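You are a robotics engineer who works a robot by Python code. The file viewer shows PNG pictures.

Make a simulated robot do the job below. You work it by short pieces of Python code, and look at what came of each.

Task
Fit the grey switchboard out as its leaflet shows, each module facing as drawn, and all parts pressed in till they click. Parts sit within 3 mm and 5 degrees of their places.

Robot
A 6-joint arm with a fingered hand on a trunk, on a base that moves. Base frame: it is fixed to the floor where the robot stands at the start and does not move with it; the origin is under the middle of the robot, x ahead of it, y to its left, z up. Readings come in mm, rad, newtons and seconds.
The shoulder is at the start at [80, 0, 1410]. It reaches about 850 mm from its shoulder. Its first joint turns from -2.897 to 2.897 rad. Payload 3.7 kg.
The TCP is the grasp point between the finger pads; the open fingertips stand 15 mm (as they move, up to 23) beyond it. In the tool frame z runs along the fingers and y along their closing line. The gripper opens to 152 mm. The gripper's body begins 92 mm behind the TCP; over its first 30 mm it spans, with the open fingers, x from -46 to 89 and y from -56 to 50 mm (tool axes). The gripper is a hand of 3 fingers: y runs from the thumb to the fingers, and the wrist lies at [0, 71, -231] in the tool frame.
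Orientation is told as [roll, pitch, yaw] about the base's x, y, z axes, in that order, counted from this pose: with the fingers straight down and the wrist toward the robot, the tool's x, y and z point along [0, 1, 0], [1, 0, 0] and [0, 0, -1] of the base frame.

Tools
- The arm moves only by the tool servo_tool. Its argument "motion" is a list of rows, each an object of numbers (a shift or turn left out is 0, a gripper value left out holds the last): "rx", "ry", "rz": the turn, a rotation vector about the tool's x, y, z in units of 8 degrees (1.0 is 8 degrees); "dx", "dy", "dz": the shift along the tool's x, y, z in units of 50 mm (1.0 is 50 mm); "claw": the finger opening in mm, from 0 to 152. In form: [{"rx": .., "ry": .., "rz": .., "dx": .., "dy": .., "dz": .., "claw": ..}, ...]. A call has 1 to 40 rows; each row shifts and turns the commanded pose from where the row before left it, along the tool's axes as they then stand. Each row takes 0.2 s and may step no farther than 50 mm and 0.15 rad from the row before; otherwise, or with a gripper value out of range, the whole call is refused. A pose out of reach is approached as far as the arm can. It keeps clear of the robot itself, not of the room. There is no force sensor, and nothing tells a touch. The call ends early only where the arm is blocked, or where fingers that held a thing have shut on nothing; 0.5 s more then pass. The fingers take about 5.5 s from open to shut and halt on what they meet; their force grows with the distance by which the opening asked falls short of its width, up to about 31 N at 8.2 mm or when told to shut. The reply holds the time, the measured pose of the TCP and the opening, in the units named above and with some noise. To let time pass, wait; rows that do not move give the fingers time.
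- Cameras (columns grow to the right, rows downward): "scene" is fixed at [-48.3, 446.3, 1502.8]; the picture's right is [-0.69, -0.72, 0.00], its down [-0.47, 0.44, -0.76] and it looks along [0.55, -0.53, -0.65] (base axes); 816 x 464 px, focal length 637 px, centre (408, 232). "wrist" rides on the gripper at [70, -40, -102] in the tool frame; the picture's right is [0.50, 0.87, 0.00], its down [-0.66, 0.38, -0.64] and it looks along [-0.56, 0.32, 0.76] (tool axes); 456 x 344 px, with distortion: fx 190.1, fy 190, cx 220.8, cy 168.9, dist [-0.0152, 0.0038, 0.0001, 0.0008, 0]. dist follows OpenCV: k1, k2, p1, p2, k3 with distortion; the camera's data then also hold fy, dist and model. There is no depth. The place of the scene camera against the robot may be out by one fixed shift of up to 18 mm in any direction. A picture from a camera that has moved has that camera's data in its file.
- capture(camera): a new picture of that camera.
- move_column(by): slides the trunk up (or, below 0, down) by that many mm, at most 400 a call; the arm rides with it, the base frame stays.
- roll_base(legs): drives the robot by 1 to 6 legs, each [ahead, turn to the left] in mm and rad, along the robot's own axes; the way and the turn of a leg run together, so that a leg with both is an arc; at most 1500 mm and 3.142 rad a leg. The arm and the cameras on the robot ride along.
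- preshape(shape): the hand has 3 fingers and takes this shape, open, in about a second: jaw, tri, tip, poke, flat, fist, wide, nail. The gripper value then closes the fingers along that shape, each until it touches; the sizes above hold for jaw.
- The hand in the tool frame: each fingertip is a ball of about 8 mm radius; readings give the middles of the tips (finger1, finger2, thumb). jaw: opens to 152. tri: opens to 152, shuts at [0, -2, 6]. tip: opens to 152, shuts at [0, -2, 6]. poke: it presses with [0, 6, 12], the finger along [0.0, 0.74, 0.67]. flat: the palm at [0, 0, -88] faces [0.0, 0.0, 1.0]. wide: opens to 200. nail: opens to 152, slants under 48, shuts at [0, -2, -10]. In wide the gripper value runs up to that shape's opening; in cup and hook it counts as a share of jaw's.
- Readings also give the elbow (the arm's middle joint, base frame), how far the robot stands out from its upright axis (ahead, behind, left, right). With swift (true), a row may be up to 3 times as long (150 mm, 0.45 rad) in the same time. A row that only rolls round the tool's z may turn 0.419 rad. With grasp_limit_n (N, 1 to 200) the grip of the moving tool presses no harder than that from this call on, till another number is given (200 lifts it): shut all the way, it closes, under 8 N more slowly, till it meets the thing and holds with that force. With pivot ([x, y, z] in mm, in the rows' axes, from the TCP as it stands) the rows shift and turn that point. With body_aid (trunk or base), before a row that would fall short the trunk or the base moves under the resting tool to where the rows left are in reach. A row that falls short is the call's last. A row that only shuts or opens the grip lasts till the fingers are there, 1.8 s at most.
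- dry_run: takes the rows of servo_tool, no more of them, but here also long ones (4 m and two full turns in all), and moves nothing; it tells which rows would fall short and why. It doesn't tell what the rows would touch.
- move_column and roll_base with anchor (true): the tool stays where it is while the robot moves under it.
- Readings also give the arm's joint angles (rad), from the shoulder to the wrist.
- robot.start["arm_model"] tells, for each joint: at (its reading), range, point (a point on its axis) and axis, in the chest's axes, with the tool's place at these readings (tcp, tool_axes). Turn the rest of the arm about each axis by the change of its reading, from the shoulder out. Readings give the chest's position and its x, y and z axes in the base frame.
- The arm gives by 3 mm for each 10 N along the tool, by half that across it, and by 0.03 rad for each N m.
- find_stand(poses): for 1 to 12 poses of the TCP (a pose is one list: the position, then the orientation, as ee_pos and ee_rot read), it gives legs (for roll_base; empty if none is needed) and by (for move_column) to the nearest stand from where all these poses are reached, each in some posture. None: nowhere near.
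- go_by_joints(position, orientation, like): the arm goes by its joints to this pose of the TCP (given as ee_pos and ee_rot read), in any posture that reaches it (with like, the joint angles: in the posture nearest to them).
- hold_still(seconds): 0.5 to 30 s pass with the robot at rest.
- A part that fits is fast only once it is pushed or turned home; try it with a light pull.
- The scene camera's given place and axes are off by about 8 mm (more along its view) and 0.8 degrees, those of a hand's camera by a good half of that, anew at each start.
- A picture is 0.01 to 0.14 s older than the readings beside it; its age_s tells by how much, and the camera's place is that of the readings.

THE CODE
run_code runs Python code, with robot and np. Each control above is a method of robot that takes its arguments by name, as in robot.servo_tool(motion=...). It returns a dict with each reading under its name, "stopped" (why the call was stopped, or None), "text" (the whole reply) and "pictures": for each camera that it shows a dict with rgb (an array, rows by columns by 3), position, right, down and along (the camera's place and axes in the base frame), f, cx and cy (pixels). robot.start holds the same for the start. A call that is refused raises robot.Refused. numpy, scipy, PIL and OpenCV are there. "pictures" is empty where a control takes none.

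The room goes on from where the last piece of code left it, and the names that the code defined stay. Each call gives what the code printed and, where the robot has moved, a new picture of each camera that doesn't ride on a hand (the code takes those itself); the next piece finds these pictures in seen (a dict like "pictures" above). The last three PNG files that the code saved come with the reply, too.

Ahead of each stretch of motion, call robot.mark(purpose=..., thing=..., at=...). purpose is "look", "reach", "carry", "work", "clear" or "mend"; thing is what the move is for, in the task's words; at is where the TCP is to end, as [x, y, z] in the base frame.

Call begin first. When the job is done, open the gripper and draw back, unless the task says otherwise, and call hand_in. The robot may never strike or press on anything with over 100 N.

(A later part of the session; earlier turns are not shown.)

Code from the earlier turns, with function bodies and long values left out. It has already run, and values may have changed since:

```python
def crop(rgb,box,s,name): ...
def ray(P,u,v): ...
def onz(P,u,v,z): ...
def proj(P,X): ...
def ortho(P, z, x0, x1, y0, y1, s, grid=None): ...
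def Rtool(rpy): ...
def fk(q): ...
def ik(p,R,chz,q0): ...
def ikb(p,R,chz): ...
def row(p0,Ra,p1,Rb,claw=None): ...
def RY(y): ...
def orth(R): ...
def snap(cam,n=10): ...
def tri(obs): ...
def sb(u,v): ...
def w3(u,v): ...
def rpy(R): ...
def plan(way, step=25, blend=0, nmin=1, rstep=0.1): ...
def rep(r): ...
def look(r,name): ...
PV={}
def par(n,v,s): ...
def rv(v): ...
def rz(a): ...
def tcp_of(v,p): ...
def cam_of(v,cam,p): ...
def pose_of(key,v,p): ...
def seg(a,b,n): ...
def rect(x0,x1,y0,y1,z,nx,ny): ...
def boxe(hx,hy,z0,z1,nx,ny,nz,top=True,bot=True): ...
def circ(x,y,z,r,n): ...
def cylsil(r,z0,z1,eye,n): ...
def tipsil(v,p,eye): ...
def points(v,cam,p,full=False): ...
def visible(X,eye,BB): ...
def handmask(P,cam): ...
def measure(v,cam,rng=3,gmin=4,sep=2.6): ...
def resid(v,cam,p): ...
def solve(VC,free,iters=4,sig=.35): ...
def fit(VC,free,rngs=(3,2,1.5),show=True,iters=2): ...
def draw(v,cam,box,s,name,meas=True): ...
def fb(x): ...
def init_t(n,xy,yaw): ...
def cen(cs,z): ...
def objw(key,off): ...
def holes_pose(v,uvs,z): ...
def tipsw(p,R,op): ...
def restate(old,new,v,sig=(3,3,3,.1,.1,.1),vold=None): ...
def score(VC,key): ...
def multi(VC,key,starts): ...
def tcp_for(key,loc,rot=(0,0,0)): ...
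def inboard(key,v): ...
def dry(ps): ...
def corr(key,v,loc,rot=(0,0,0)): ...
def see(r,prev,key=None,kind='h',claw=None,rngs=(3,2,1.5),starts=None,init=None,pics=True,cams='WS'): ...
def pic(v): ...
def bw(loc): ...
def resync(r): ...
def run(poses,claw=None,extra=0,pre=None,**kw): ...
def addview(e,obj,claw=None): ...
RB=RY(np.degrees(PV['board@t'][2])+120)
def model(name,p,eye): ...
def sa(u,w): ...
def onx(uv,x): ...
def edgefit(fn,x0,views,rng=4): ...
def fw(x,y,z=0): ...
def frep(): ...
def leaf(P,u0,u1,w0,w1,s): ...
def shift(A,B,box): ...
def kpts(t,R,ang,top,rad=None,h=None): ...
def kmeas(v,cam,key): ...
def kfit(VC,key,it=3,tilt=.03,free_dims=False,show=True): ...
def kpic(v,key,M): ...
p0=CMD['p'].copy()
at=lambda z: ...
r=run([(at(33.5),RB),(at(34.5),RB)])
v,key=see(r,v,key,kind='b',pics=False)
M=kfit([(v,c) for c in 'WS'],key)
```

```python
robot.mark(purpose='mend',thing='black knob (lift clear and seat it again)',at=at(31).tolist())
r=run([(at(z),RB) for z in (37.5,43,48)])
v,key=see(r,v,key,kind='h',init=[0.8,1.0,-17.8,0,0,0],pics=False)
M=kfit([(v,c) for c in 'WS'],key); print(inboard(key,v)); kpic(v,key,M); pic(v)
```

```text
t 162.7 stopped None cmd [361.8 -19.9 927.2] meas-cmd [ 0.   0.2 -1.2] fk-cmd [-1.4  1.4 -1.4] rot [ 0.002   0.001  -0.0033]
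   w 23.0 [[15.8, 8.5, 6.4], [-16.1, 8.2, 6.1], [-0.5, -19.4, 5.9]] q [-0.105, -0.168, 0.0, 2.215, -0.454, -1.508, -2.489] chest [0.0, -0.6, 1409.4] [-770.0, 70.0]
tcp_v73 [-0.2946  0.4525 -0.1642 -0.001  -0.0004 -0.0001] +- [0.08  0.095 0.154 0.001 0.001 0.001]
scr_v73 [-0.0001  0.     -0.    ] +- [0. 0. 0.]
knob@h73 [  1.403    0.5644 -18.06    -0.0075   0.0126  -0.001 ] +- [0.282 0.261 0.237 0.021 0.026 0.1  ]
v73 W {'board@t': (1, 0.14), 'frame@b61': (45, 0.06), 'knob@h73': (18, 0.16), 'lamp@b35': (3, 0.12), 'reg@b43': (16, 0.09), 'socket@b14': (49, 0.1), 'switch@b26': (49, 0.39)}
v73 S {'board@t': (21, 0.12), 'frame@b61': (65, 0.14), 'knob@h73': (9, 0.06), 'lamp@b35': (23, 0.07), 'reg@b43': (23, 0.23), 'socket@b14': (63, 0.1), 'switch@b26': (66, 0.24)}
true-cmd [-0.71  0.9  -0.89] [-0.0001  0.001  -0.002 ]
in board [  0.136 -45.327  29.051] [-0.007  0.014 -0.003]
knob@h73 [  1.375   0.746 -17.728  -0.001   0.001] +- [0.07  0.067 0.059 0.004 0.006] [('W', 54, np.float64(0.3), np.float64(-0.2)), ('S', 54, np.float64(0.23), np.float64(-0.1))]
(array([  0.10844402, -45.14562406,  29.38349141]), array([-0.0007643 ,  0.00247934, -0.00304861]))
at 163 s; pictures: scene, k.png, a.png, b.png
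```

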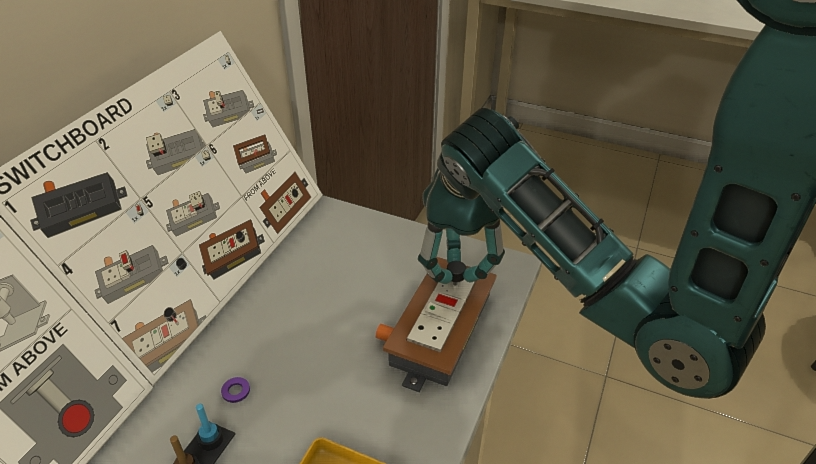

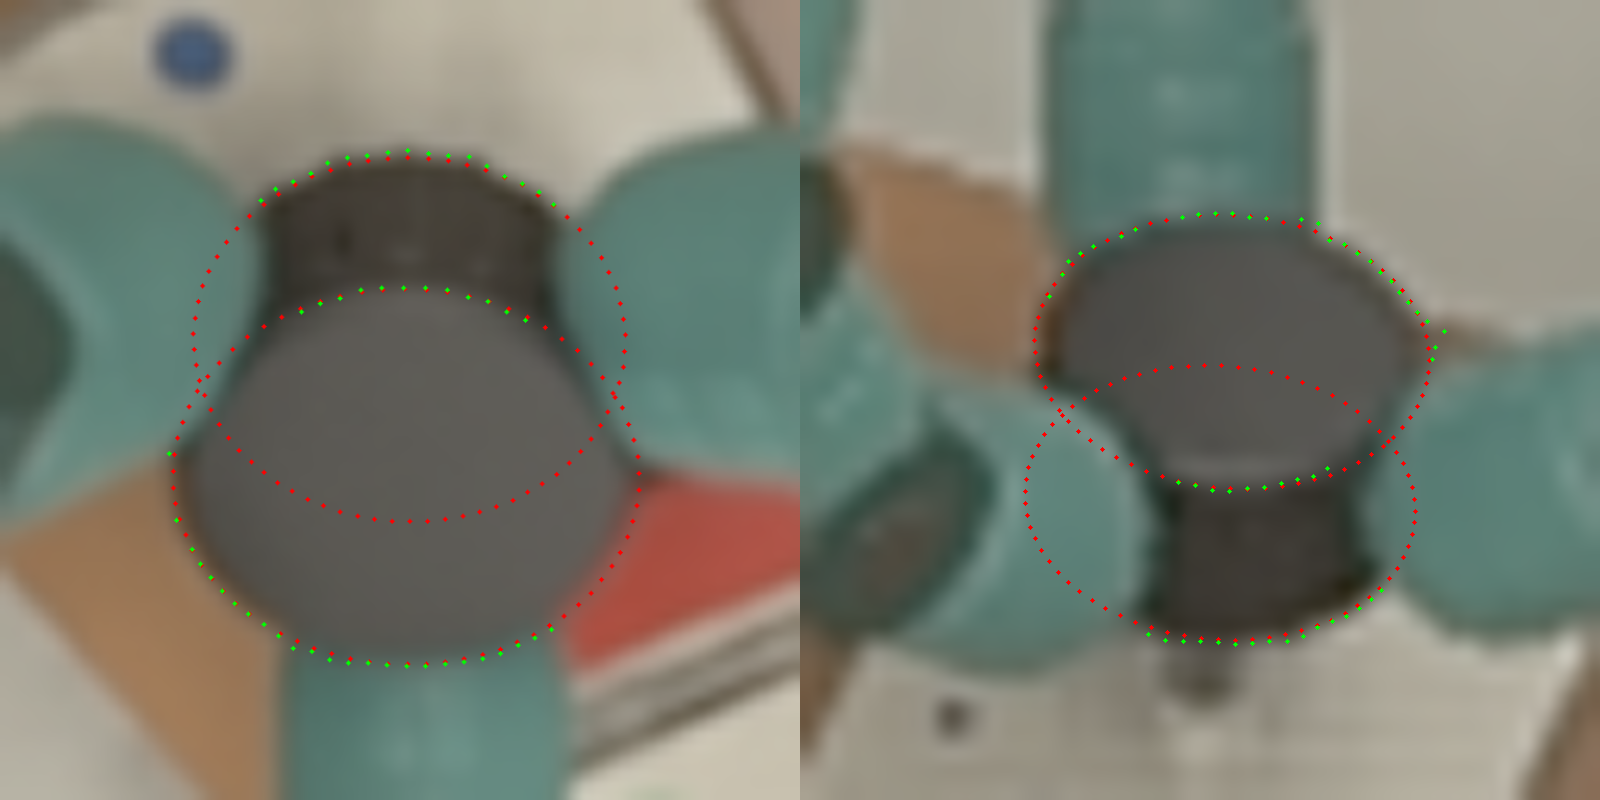

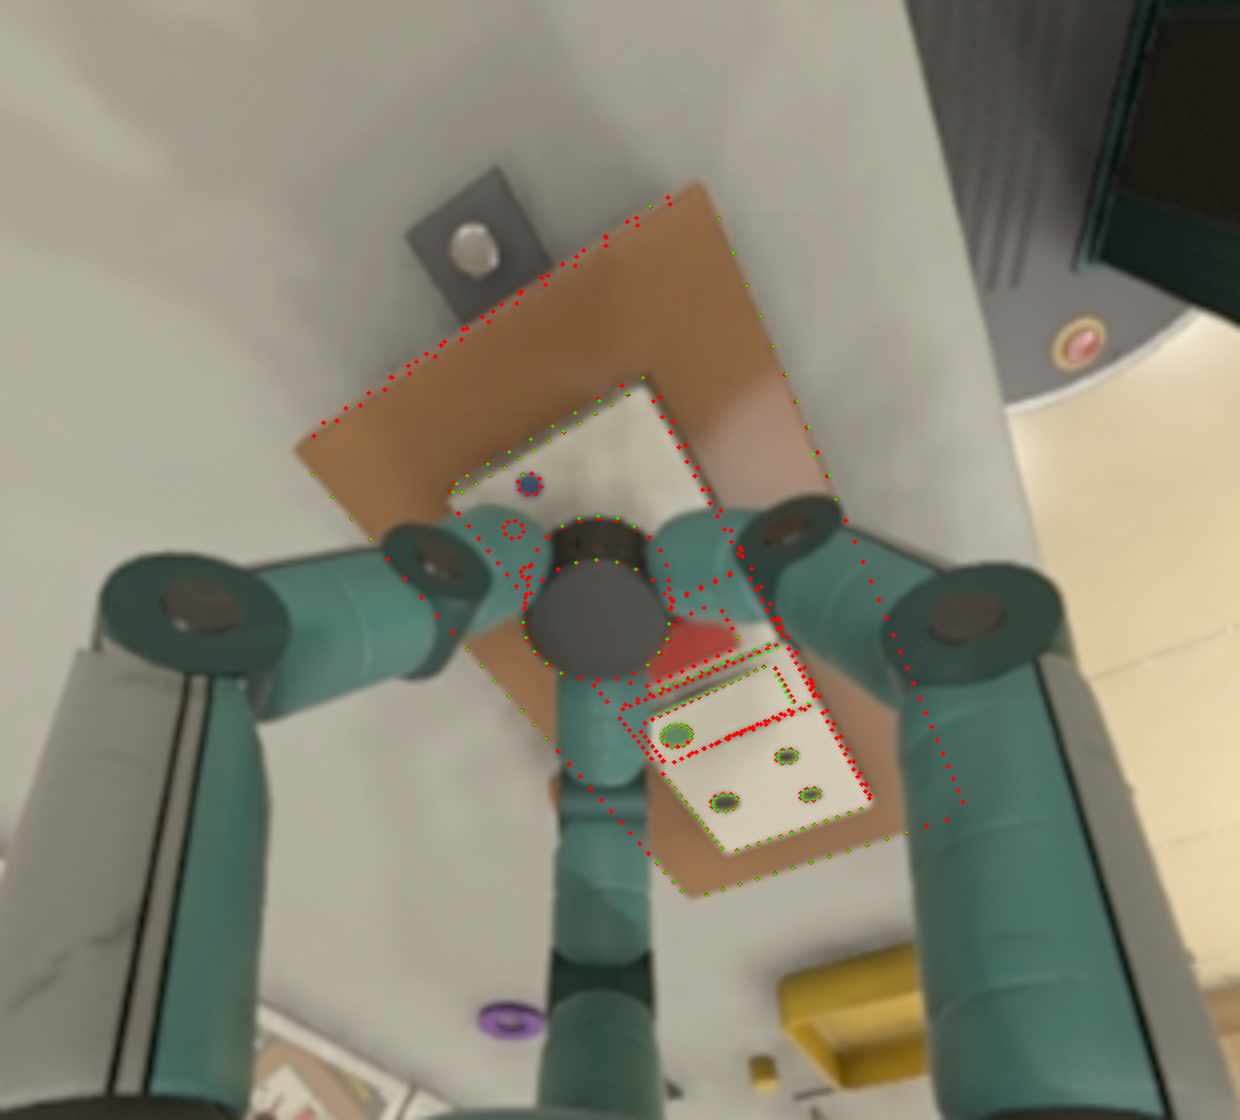

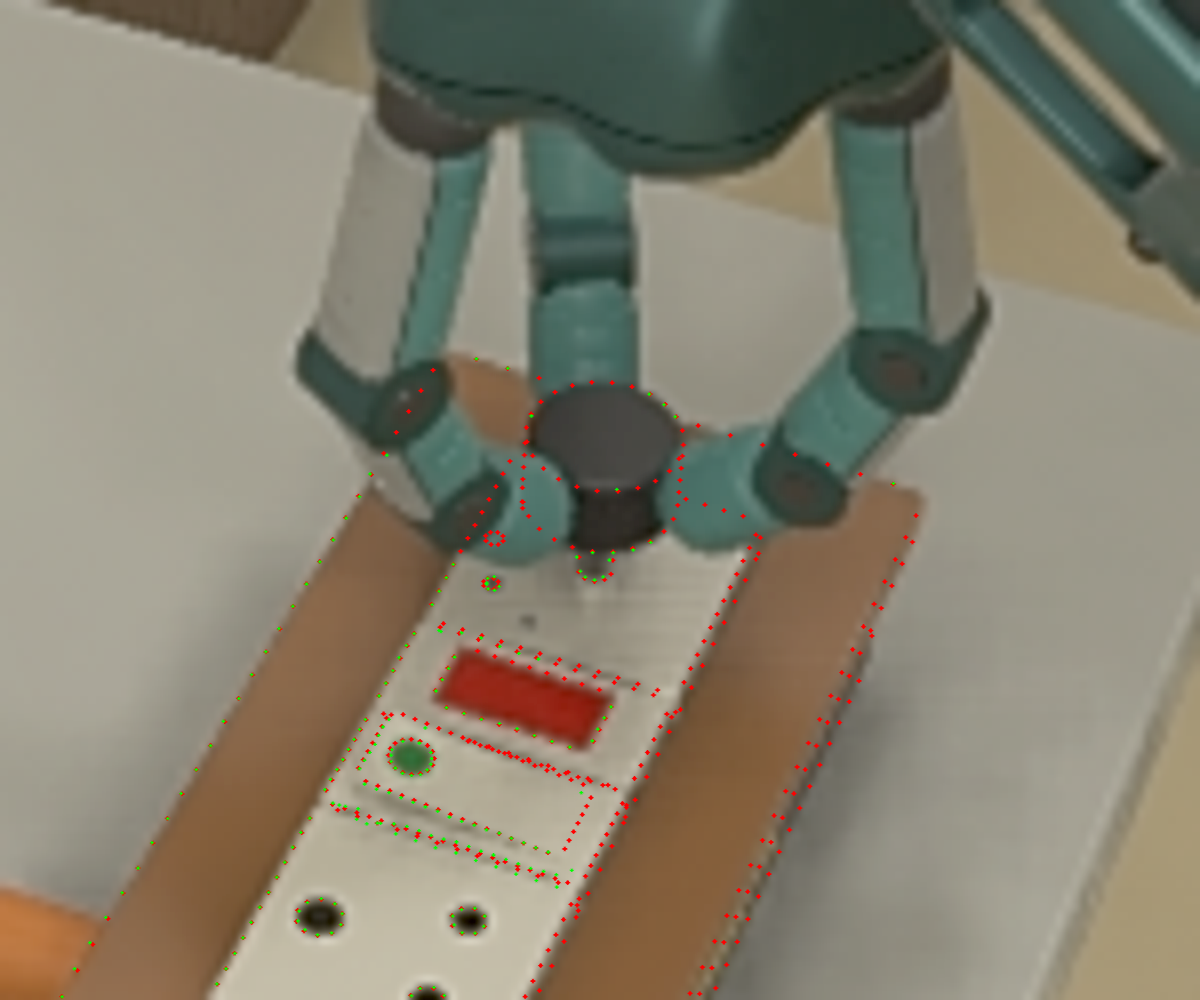

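```python
p0=p0+np.array([-0.35,0,0])
r=run([(at(z),RB) for z in (45.5,42.5,40.8,39.3,37.5)])
v,key=see(r,v,key,pics=False)
M=kfit([(v,c) for c in 'WS'],key); loc,rot=inboard(key,v); print(loc,rot)
if loc[2]<20.2 and np.abs(rot[:2]).max()<.04:
    r=run([(at(z),RB) for z in (35.3,33.6)])
    v,key=see(r,v,key,pics=False)
    M=kfit([(v,c) for c in 'WS'],key); print(inboard(key,v))
kpic(v,key,M)
```

```text
t 164.2 stopped None cmd [361.4 -19.9 916.7] meas-cmd [-0.8  0.9 -2.6] fk-cmd [-0.6  0.4 -2. ] rot [ 0.0032  0.0026 -0.0033]
   w 22.7 [[15.8, 8.5, 6.4], [-16.1, 8.2, 6.1], [-0.5, -19.4, 5.9]] q [-0.099, -0.178, 0.0, 2.18, -0.452, -1.466, -2.471] chest [-0.3, 0.6, 1409.8] [-770.0, 70.0]
tcp_v74 [ 0.4912  0.1073  0.5423 -0.0028 -0.0023  0.0017] +- [0.083 0.102 0.174 0.001 0.002 0.001]
scr_v74 [-0.0001  0.     -0.0001] +- [0. 0. 0.]
knob@h74 [  1.1445   0.6489 -18.1466  -0.0094   0.0124  -0.0013] +- [0.375 0.277 0.268 0.022 0.035 0.1  ]
v74 W {'board@t': (1, 0.36), 'frame@b61': (44, 0.07), 'knob@h74': (13, 0.14), 'lamp@b35': (10, 0.07), 'reg@b43': (11, 0.12), 'socket@b14': (50, 0.09), 'switch@b26': (49, 0.31)}
v74 S {'board@t': (21, 0.12), 'frame@b61': (66, 0.14), 'knob@h74': (9, 0.09), 'lamp@b35': (23, 0.05), 'reg@b43': (10, 0.4), 'socket@b14': (63, 0.1), 'switch@b26': (67, 0.25)}
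true-cmd [-0.22  0.73 -1.24] [ 0.0003  0.0006 -0.0028]
in board [ -0.049 -45.456  18.117] [-0.009  0.013 -0.004]
knob@h74 [  1.315   0.841 -17.843   0.003   0.002] +- [0.065 0.063 0.05  0.004 0.005] [('W', 62, np.float64(0.34), np.float64(-0.21)), ('S', 53, np.float64(0.19), np.float64(-0.08))]
[  0.12223678 -45.26491612  18.42048631] [ 0.00333302  0.00194222 -0.00410242]
t 165.1 stopped None cmd [361.4 -19.9 912.8] meas-cmd [ 0.7  0.1 -1. ] fk-cmd [-0.7  0.6 -1.4] rot [ 0.0032  0.0026 -0.0033]
   w 22.7 [[15.8, 8.5, 6.4], [-16.1, 8.2, 6.1], [-0.5, -19.4, 5.9]] q [-0.101, -0.18, 0.0, 2.169, -0.454, -1.456, -2.466] chest [-0.4, 0.6, 1409.8] [-770.0, 70.0]
tcp_v75 [-0.1769  0.4905  0.0802 -0.0014 -0.0007 -0.0001] +- [0.066 0.099 0.15  0.001 0.001 0.001]
scr_v75 [-0.0001  0.     -0.0001] +- [0. 0. 0.]
knob@h75 [  0.9987   0.7266 -18.1156  -0.009    0.0296  -0.001 ] +- [0.378 0.269 0.268 0.02  0.034 0.1  ]
v75 W {'board@t': (1, 0.36), 'frame@b61': (42, 0.07), 'knob@h75': (10, 0.08), 'lamp@b35': (10, 0.11), 'reg@b43': (9, 0.12), 'socket@b14': (50, 0.07), 'switch@b26': (49, 0.36)}
v75 S {'board@t': (21, 0.12), 'frame@b61': (65, 0.13), 'knob@h75': (9, 0.05), 'lamp@b35': (23, 0.04), 'reg@b43': (10, 0.52), 'socket@b14': (63, 0.1), 'switch@b26': (65, 0.25)}
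true-cmd [-0.22  0.7  -0.58] [ 0.      0.0016 -0.0024]
in board [ -0.224 -45.403  14.899] [-0.008  0.031 -0.003]
knob@h75 [  1.395   0.683 -17.85   -0.015  -0.001] +- [0.076 0.061 0.05  0.004 0.006] [('W', 54, np.float64(0.3), np.float64(-0.17)), ('S', 52, np.float64(0.15), np.float64(-0.07))]
(array([  0.17270056, -45.4473264 ,  15.1636813 ]), array([-0.01400761,  0.00060118, -0.00337933]))
at 165 s; pictures: scene, k.png
```

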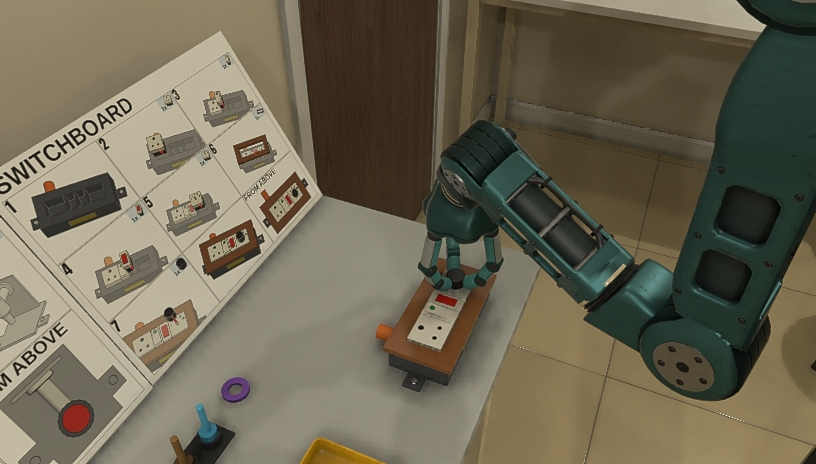

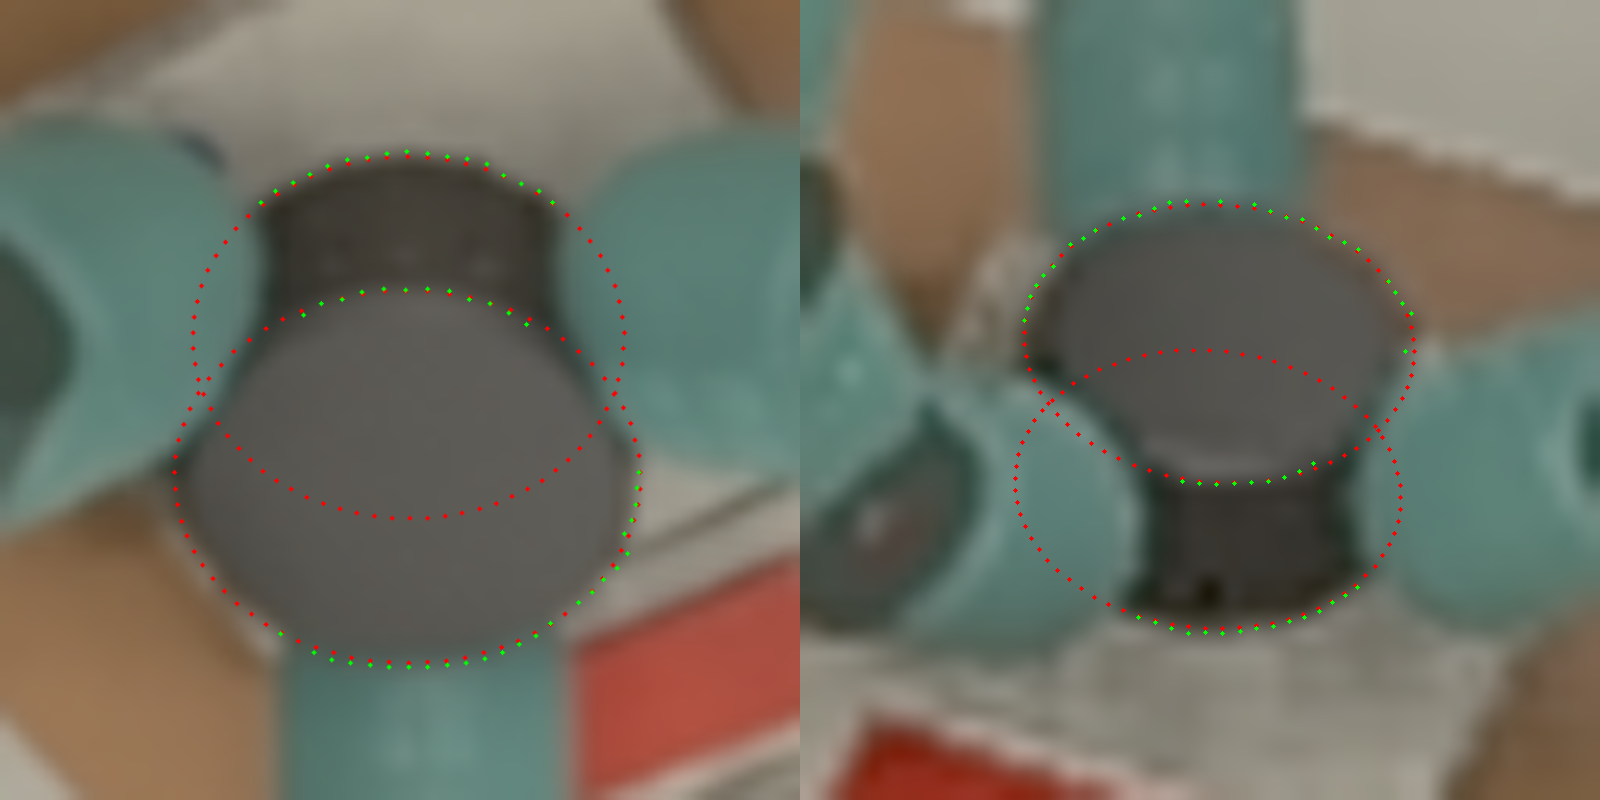

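```python
robot.mark(purpose='work',thing='black knob (press till it clicks)',at=at(46.5).tolist())
r=run([],claw=30,extra=3)
v,key=see(r,v,key,kind='b',pics=False)
M=kfit([(v,c) for c in 'WS'],key); print(inboard(key,v))
r=run([(at(39),RB),(at(47),RB),(at(50.5),RB)],claw=[30,30,0],extra=1)
v,key=see(r,v,key,kind='b',pics=False)
M=kfit([(v,c) for c in 'WS'],key); print(inboard(key,v)); kpic(v,key,M)
```

```text
t 166.5 stopped None cmd [361.4 -19.9 912.8] meas-cmd [ 1.3  0.1 -0.7] fk-cmd [-0.2  0.2 -1.2] rot [ 0.002   0.001  -0.0033]
   w 29.4 [[19.8, 10.4, 5.7], [-20.2, 11.6, 6.2], [0.4, -23.0, 6.1]] q [-0.101, -0.18, 0.0, 2.169, -0.456, -1.454, -2.466] chest [-0.1, 0.2, 1409.8] [-770.0, 70.0]
tcp_v76 [-0.0406  0.0582 -0.1872 -0.0011 -0.0004 -0.0004] +- [0.065 0.101 0.145 0.001 0.001 0.001]
scr_v76 [-0.0001  0.     -0.0001] +- [0. 0. 0.]
knob@b76 [ -0.1279 -45.4106  14.6061  -0.0058   0.0348  -0.0034] +- [0.214 0.207 0.193 0.015 0.019 0.1  ]
v76 W {'board@t': (2, 0.45), 'frame@b61': (41, 0.05), 'knob@b76': (20, 0.16), 'lamp@b35': (11, 0.07), 'reg@b43': (16, 0.14), 'socket@b14': (50, 0.08), 'switch@b26': (52, 0.34)}
v76 S {'board@t': (21, 0.13), 'frame@b61': (65, 0.13), 'knob@b76': (17, 0.12), 'lamp@b35': (23, 0.04), 'reg@b43': (7, 0.34), 'socket@b14': (63, 0.1), 'switch@b26': (66, 0.24)}
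true-cmd [ 0.21  0.13 -0.72] [-0.0006  0.0008 -0.0026]
in board [ -0.128 -45.411  14.606] [-0.006  0.035 -0.003]
knob@b76 [  0.028 -45.596  14.802  -0.021   0.015] +- [0.068 0.055 0.053 0.004 0.006] [('W', 56, np.float64(0.33), np.float64(-0.15)), ('S', 66, np.float64(0.24), np.float64(-0.1))]
(array([  0.02794053, -45.59551819,  14.80166594]), array([-0.02123899,  0.01452457, -0.00337045]))
t 167.8 stopped None cmd [361.4 -19.9 929.7] meas-cmd [-0.6 -0.2 -1.5] fk-cmd [-0.4  0.6 -0.6] rot [ 0.002   0.001  -0.0033]
   w 10.4 [[12.0, 7.2, 6.0], [-13.4, 7.1, 4.9], [0.7, -11.4, 6.1]] q [-0.103, -0.164, 0.0, 2.224, -0.454, -1.517, -2.496] chest [-0.1, 0.2, 1409.8] [-770.0, 70.0]
tcp_v77 [-0.0665  0.289   0.0322 -0.0004 -0.     -0.0005] +- [0.085 0.1   0.163 0.001 0.001 0.001]
scr_v77 [-0.0001  0.     -0.    ] +- [0. 0. 0.]
knob@b77 [  0.0722 -45.2665  14.3097   0.0096   0.028   -0.0035] +- [0.258 0.232 0.289 0.024 0.035 0.1  ]
v77 W {'board@t': (1, 1.4), 'frame@b61': (42, 0.08), 'knob@b77': (12, 0.12), 'lamp@b35': (1, 0.06), 'reg@b43': (21, 0.11), 'socket@b14': (49, 0.1), 'switch@b26': (44, 0.25)}
v77 S {'board@t': (21, 0.12), 'frame@b61': (67, 0.13), 'knob@b77': (13, 0.07), 'lamp@b35': (23, 0.06), 'reg@b43': (22, 0.09), 'socket@b14': (63, 0.1), 'switch@b26': (67, 0.24)}
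true-cmd [-0.33  0.42 -0.53] [ 0.0001  0.0007 -0.0024]
in board [  0.072 -45.266  14.31 ] [ 0.01   0.028 -0.003]
knob@b77 [  0.176 -45.371  14.37   -0.002  -0.003] +- [0.082 0.068 0.065 0.009 0.014] [('W', 35, np.float64(0.14), np.float64(0.02)), ('S', 42, np.float64(0.2), np.float64(0.02))]
(array([  0.1757317 , -45.37087857,  14.37044057]), array([-0.00162758, -0.00294042, -0.00348039]))
at 168 s; pictures: scene, k.png
```

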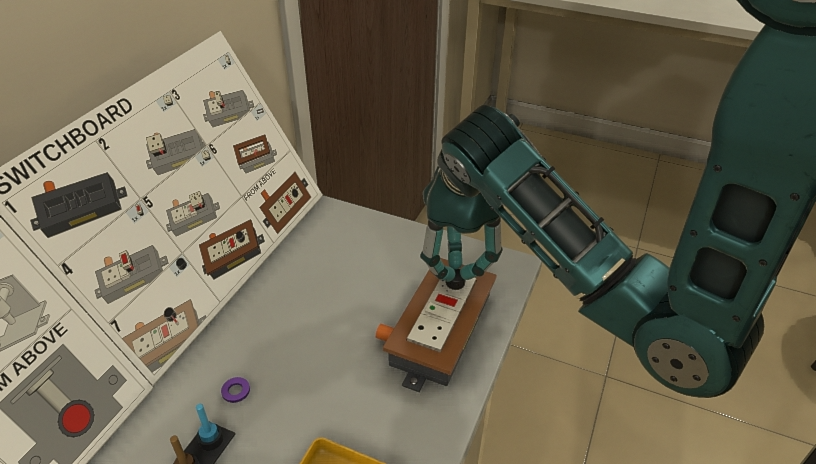

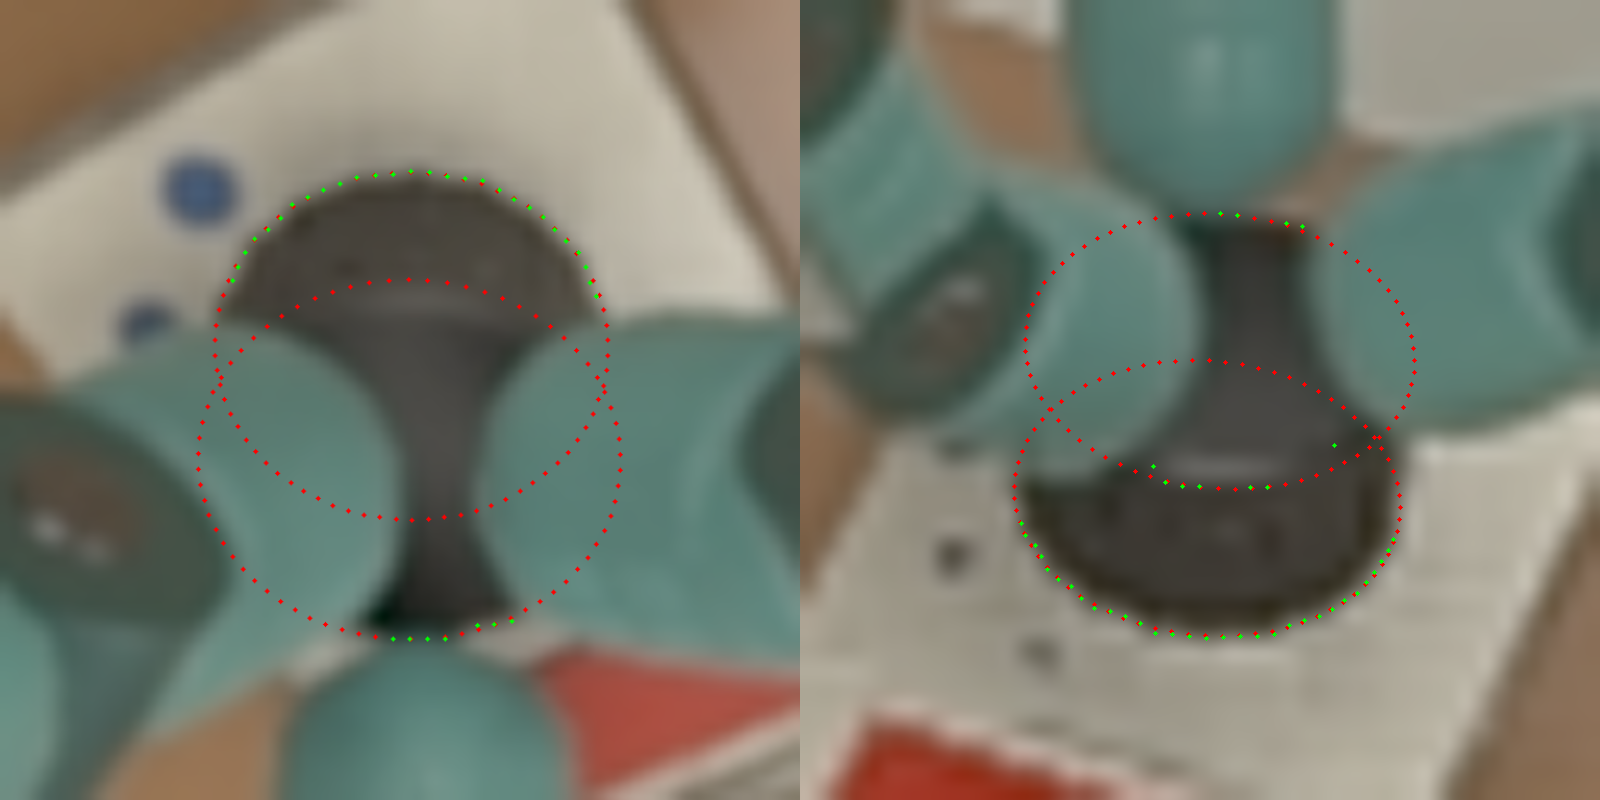

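```python
r=run([(at(z),RB) for z in (49,46.5,43.5,40.5,38.5)],claw=0)
v,key=see(r,v,key,kind='b',pics=False)
M=kfit([(v,c) for c in 'WS'],key); print(inboard(key,v)); kpic(v,key,M)
```

```text
t 169.2 stopped None cmd [361.4 -19.9 917.7] meas-cmd [1.4 0.9 8.7] fk-cmd [1.7 0.4 7.5] rot [ 0.0016 -0.0112 -0.0053]
   w 0.0 [[5.4, 3.9, 6.1], [-5.9, 4.3, 6.2], [-0.1, -6.4, 5.7]] q [-0.101, -0.169, 0.0, 2.211, -0.454, -1.492, -2.485] chest [-2.9, 0.6, 1409.6] [-770.0, 70.0]
tcp_v78 [-1.1437  0.1514  0.0471 -0.0007 -0.0002  0.0018] +- [0.103 0.102 0.186 0.001 0.002 0.001]
scr_v78 [-0.0001  0.     -0.    ] +- [0. 0. 0.]
knob@b78 [ -0.2835 -45.4936  13.2013  -0.0901   0.0881  -0.0053] +- [0.216 0.291 0.433 0.025 0.035 0.1  ]
v78 W {'board@t': (1, 1.44), 'frame@b61': (41, 0.1), 'knob@b78': (14, 0.21), 'reg@b43': (28, 0.1), 'socket@b14': (46, 0.1), 'switch@b26': (31, 0.31)}
v78 S {'board@t': (21, 0.12), 'frame@b61': (66, 0.13), 'knob@b78': (8, 0.11), 'lamp@b35': (23, 0.06), 'reg@b43': (29, 0.16), 'socket@b14': (63, 0.1), 'switch@b26': (70, 0.26)}
true-cmd [0.4  0.75 8.59] [ 0.0005 -0.0096 -0.0028]
in board [ -0.283 -45.494  13.201] [-0.09   0.088 -0.005]
knob@b78 [ -0.388 -45.827  13.388  -0.115   0.082] +- [0.109 0.097 0.081 0.009 0.014] [('W', 36, np.float64(0.24), np.float64(0.03)), ('S', 33, np.float64(0.21), np.float64(0.05))]
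(array([ -0.38794342, -45.82701029,  13.38785476]), array([-0.11538258,  0.08163152, -0.00531357]))
at 169 s; pictures: scene, k.png
```

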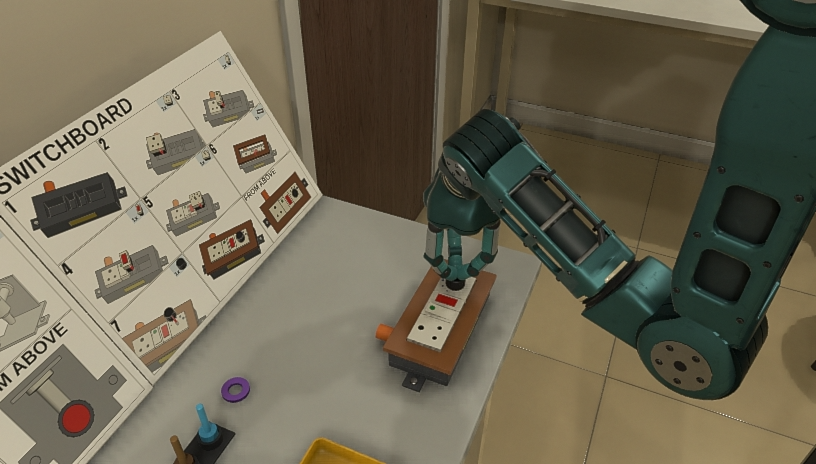

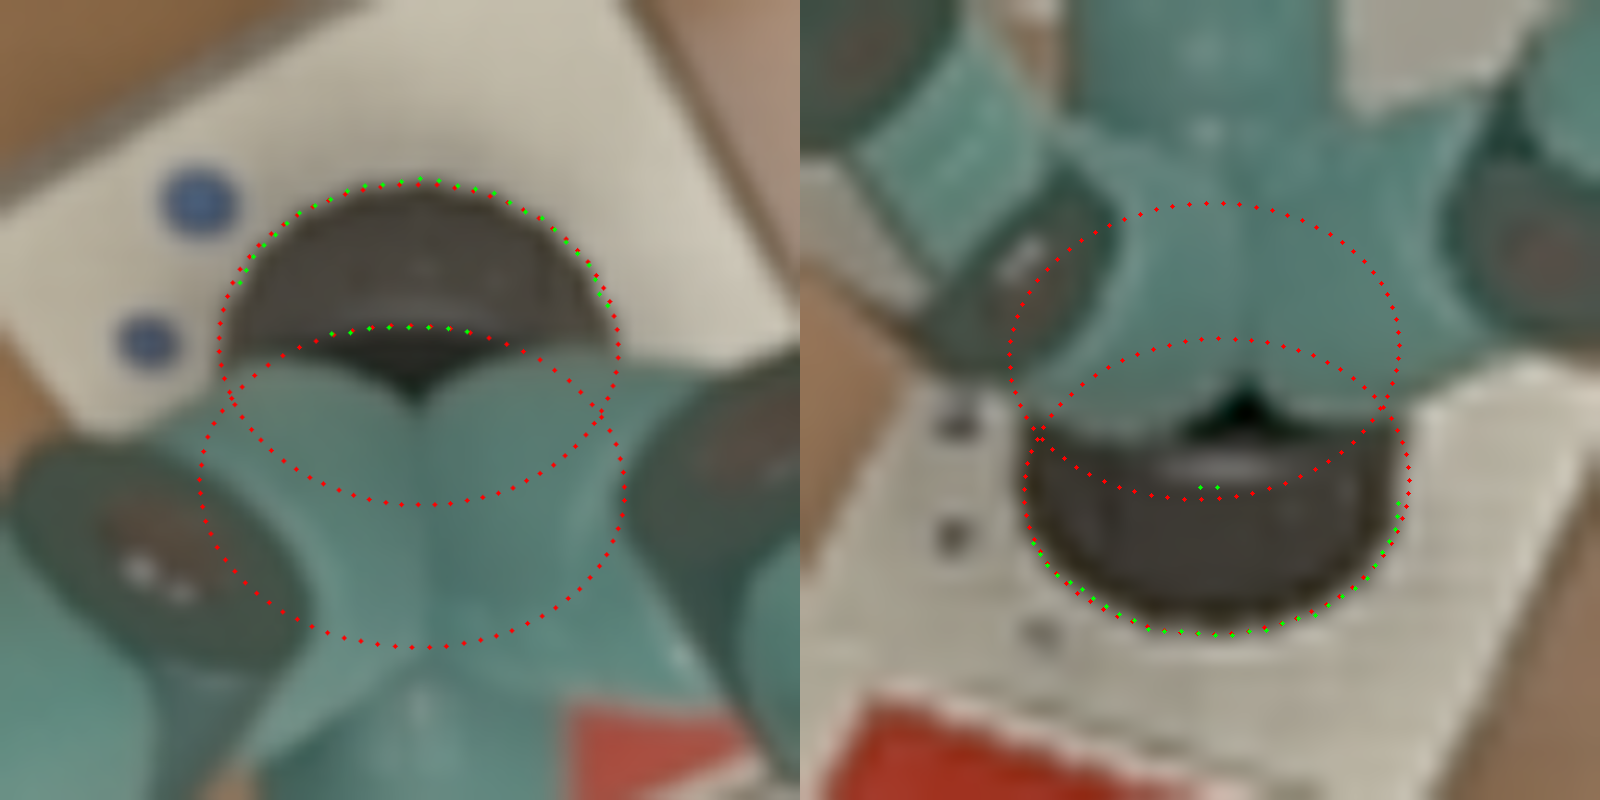

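```python
PV[key][:]=[0,-45.1,13.6,0,0,0]
robot.mark(purpose='work',thing='black knob (light pull check)',at=at(35).tolist())
r=run([(at(44),RB),(at(48),RB),(at(49.5),RB)],claw=[0,31,31],extra=1)
v,key=see(r,v,key,kind='b',pics=False)
M=kfit([(v,c) for c in 'WS'],key); print(inboard(key,v)); kpic(v,key,M)
```

```text
t 170.5 stopped None cmd [361.4 -19.9 928.7] meas-cmd [-0.3  1.2 -0.2] fk-cmd [-0.1  1.  -0.6] rot [-0.0012  0.0034 -0.0033]
   w 30.1 [[20.1, 12.1, 5.4], [-19.1, 11.9, 6.3], [0.5, -24.1, 5.7]] q [-0.105, -0.164, 0.0, 2.22, -0.456, -1.515, -2.491] chest [-0.3, -0.3, 1411.0] [-770.0, 70.0]
tcp_v79 [-0.0384  0.8433  0.0532 -0.0004 -0.0002  0.0002] +- [0.079 0.097 0.156 0.001 0.001 0.001]
scr_v79 [-0.0001  0.     -0.0001] +- [0. 0. 0.]
knob@b79 [ -0.1673 -45.0538  13.3024  -0.0072   0.0468  -0.0006] +- [0.184 0.167 0.166 0.016 0.021 0.1  ]
v79 W {'board@t': (1, 0.4), 'frame@b61': (44, 0.1), 'knob@b79': (22, 0.16), 'lamp@b35': (18, 0.07), 'reg@b43': (24, 0.06), 'socket@b14': (49, 0.08), 'switch@b26': (46, 0.25)}
v79 S {'board@t': (21, 0.14), 'frame@b61': (67, 0.12), 'knob@b79': (22, 0.12), 'lamp@b35': (23, 0.06), 'reg@b43': (11, 0.48), 'socket@b14': (63, 0.09), 'switch@b26': (65, 0.22)}
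true-cmd [-0.16  1.45 -0.18] [-0.0008  0.0013 -0.0023]
in board [ -0.167 -45.054  13.302] [-0.007  0.047 -0.001]
knob@b79 [ -0.202 -45.049  13.411  -0.011   0.038] +- [0.056 0.05  0.052 0.004 0.006] [('W', 78, np.float64(0.27), np.float64(-0.03)), ('S', 58, np.float64(0.31), np.float64(0.04))]
(array([ -0.20167958, -45.04871635,  13.41071699]), array([-0.01102432,  0.03813935, -0.00056112]))
at 170 s; pictures: scene, k.png
```

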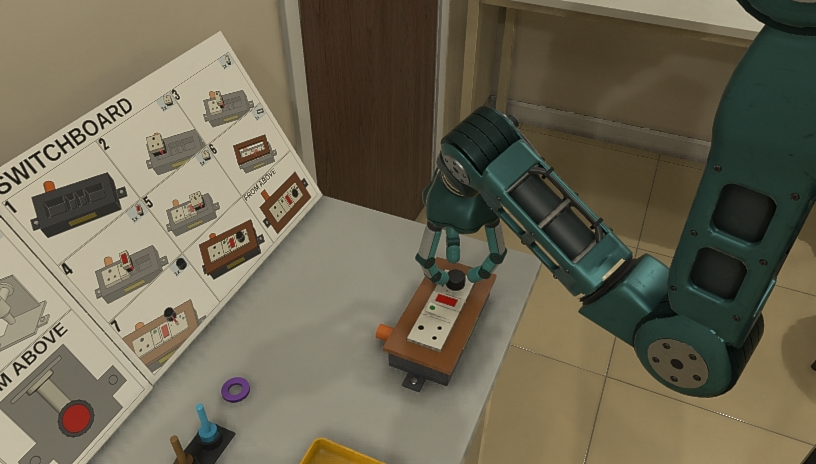

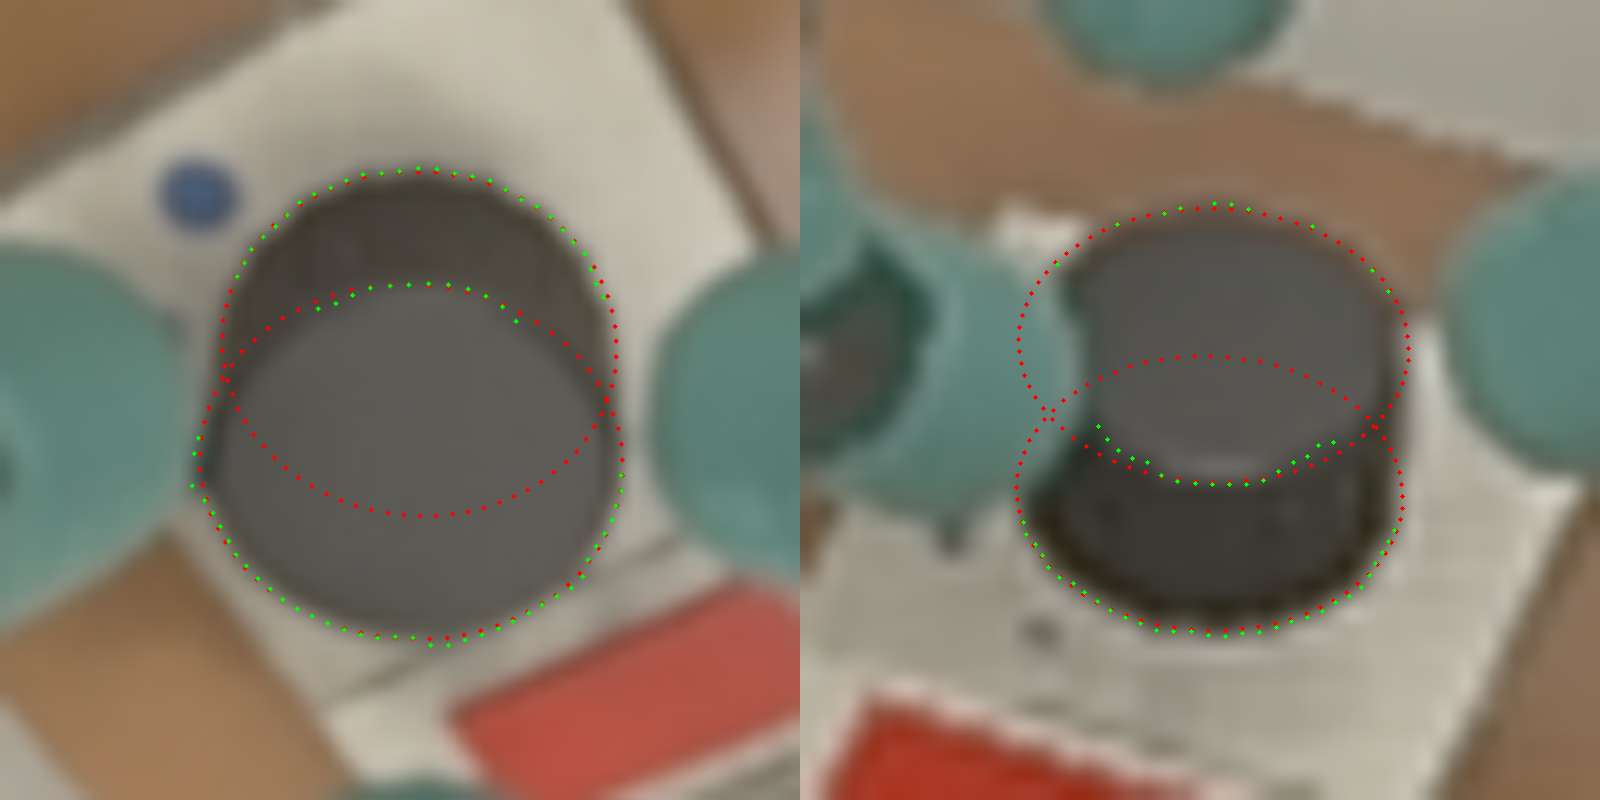

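```python
r=run([(at(45),RB),(at(38),RB),(at(33.2),RB)],claw=31)
r=run([],claw=0,extra=1,grasp_limit_n=1)
v,key=see(r,v,key,kind='b',pics=False)
M=kfit([(v,c) for c in 'WS'],key); print(inboard(key,v)); kpic(v,key,M)
```

```text
t 171.3 stopped None cmd [361.4 -19.9 912.4] meas-cmd [-0.4 -0.5 -0.3] fk-cmd [-1.3  0.7 -0.9] rot [ 0.      0.005  -0.0033]
   w 30.1 [[20.1, 12.1, 5.4], [-21.3, 12.0, 5.6], [0.5, -24.1, 5.7]] q [-0.103, -0.182, 0.0, 2.171, -0.456, -1.456, -2.466] chest [-0.5, -0.3, 1411.1] [-770.0, 70.0]
t 172.1 stopped None cmd [361.4 -19.9 912.4] meas-cmd [-0.5 -0.7  0.1] fk-cmd [-1.   0.3 -0.2] rot [ 0.0004  0.0022 -0.0033]
   w 21.5 [[16.1, 8.9, 7.3], [-16.8, 9.7, 6.8], [-0.2, -20.5, 6.0]] q [-0.101, -0.182, 0.0, 2.173, -0.456, -1.456, -2.464] chest [-0.7, -0.4, 1411.1] [-770.0, 70.0]
tcp_v80 [-0.456   0.4711  0.0166 -0.0009 -0.0003  0.0003] +- [0.066 0.099 0.147 0.001 0.001 0.001]
scr_v80 [-0.0001  0.     -0.0001] +- [0. 0. 0.]
knob@b80 [ -0.5299 -44.8705  13.1982   0.0003   0.0488  -0.0009] +- [0.316 0.235 0.209 0.018 0.025 0.1  ]
v80 W {'board@t': (2, 0.55), 'frame@b61': (42, 0.08), 'knob@b80': (13, 0.12), 'lamp@b35': (12, 0.1), 'reg@b43': (11, 0.09), 'socket@b14': (50, 0.08), 'switch@b26': (49, 0.35)}
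v80 S {'board@t': (20, 0.1), 'frame@b61': (65, 0.13), 'knob@b80': (12, 0.11), 'lamp@b35': (23, 0.03), 'reg@b43': (7, 0.28), 'socket@b14': (63, 0.1), 'switch@b26': (65, 0.19)}
true-cmd [-0.87  0.37 -0.03] [-0.0004  0.0009 -0.0027]
in board [ -0.53  -44.87   13.198] [ 0.     0.049 -0.001]
knob@b80 [  0.008 -45.078  13.492  -0.016   0.005] +- [0.067 0.061 0.053 0.004 0.006] [('W', 60, np.float64(0.28), np.float64(-0.15)), ('S', 61, np.float64(0.21), np.float64(-0.04))]
(array([  0.00800545, -45.07831969,  13.49179455]), array([-0.01570529,  0.00541584, -0.00090642]))
at 172 s; pictures: scene, k.png
```

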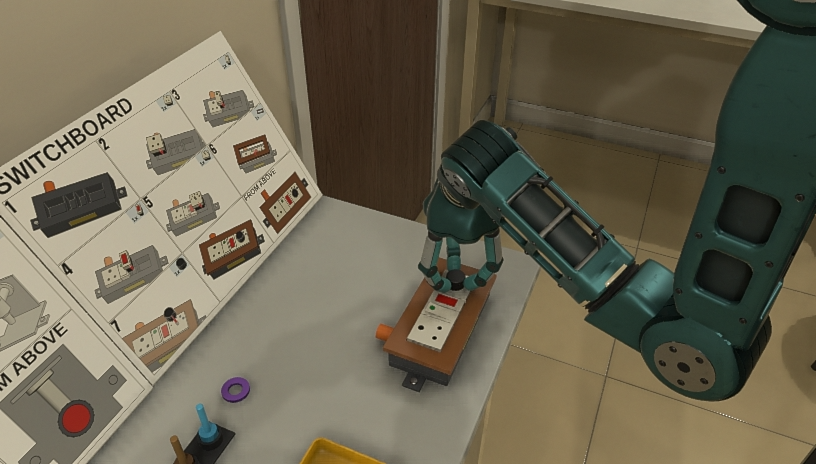

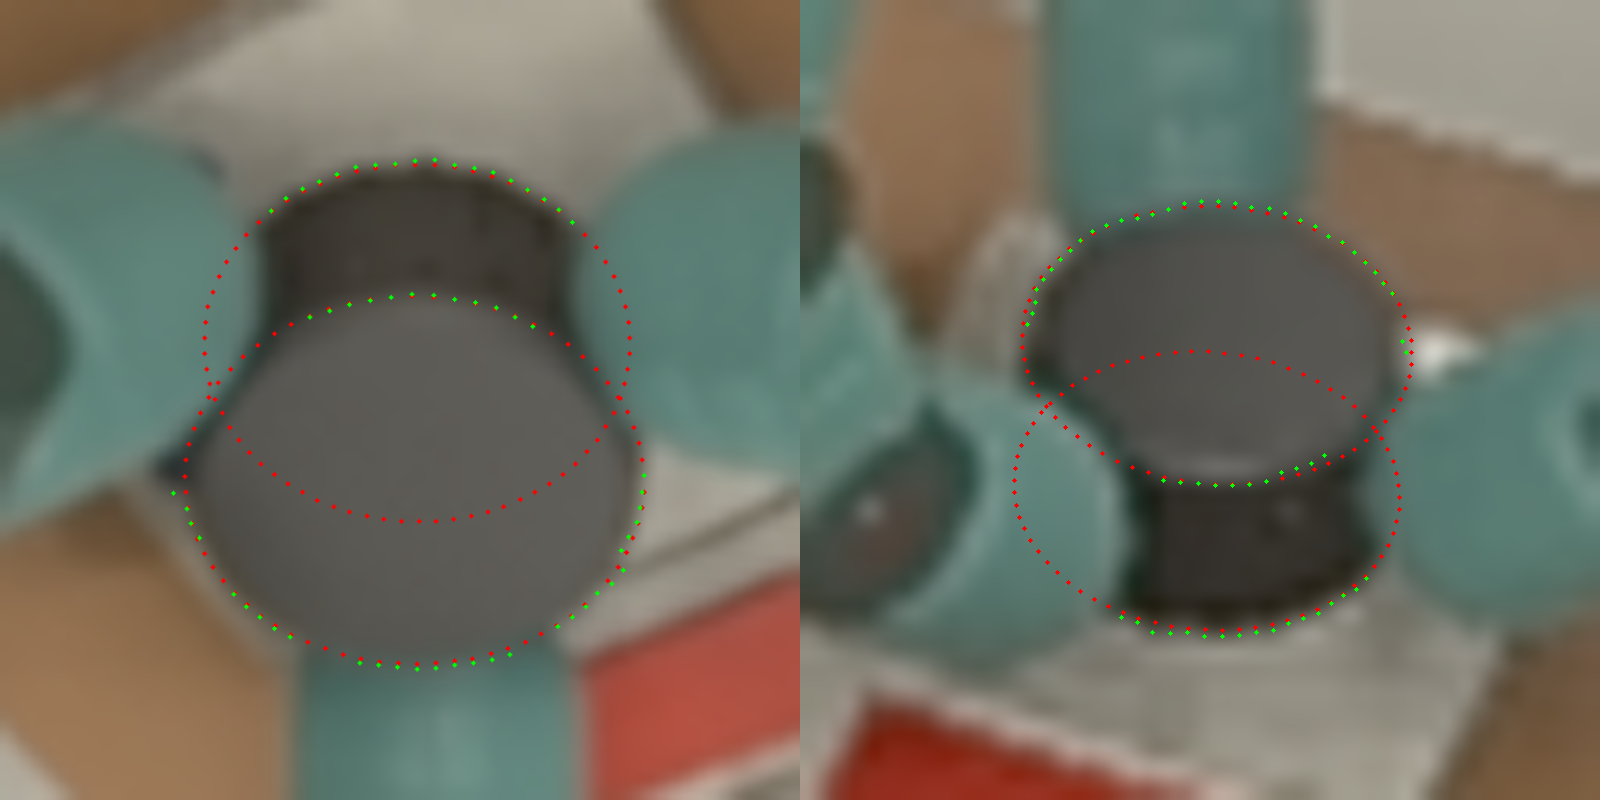

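```python
r=run([(at(33.7),RB),(at(34.2),RB)])
v,key=see(r,v,key,kind='b',pics=False)
M=kfit([(v,c) for c in 'WS'],key); print(inboard(key,v)); kpic(v,key,M)
```

```text
t 172.6 stopped None cmd [361.4 -19.9 913.4] meas-cmd [-0.3 -0.6 -1.1] fk-cmd [-1.2  0.8 -1.9] rot [ 0.0004  0.0022 -0.0033]
   w 21.6 [[16.1, 8.9, 7.3], [-16.8, 9.7, 6.8], [-0.2, -20.5, 6.0]] q [-0.103, -0.182, 0.0, 2.171, -0.456, -1.456, -2.464] chest [-0.5, -0.3, 1411.1] [-770.0, 70.0]
tcp_v81 [-0.1396  0.3406 -0.3779 -0.0012 -0.0006 -0.0001] +- [0.065 0.098 0.145 0.001 0.001 0.001]
scr_v81 [-0.0001  0.     -0.0001] +- [0. 0. 0.]
knob@b81 [ -0.5127 -44.9412  13.1871  -0.006    0.0492  -0.0017] +- [0.313 0.231 0.205 0.018 0.025 0.1  ]
v81 W {'board@t': (2, 0.49), 'frame@b61': (41, 0.07), 'knob@b81': (12, 0.1), 'lamp@b35': (12, 0.07), 'reg@b43': (11, 0.14), 'socket@b14': (50, 0.08), 'switch@b26': (51, 0.37)}
v81 S {'board@t': (21, 0.11), 'frame@b61': (65, 0.14), 'knob@b81': (12, 0.08), 'lamp@b35': (23, 0.05), 'reg@b43': (7, 0.37), 'socket@b14': (63, 0.11), 'switch@b26': (65, 0.22)}
true-cmd [-0.58  0.43 -1.21] [-0.0009  0.0012 -0.0025]
in board [ -0.513 -44.941  13.187] [-0.006  0.049 -0.002]
knob@b81 [ -0.055 -45.056  13.464  -0.016   0.013] +- [0.071 0.059 0.051 0.004 0.006] [('W', 60, np.float64(0.35), np.float64(-0.2)), ('S', 61, np.float64(0.2), np.float64(-0.04))]
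(array([ -0.05538614, -45.05606121,  13.46426934]), array([-0.01551174,  0.01336983, -0.00168685]))
at 173 s; pictures: scene, k.png
```

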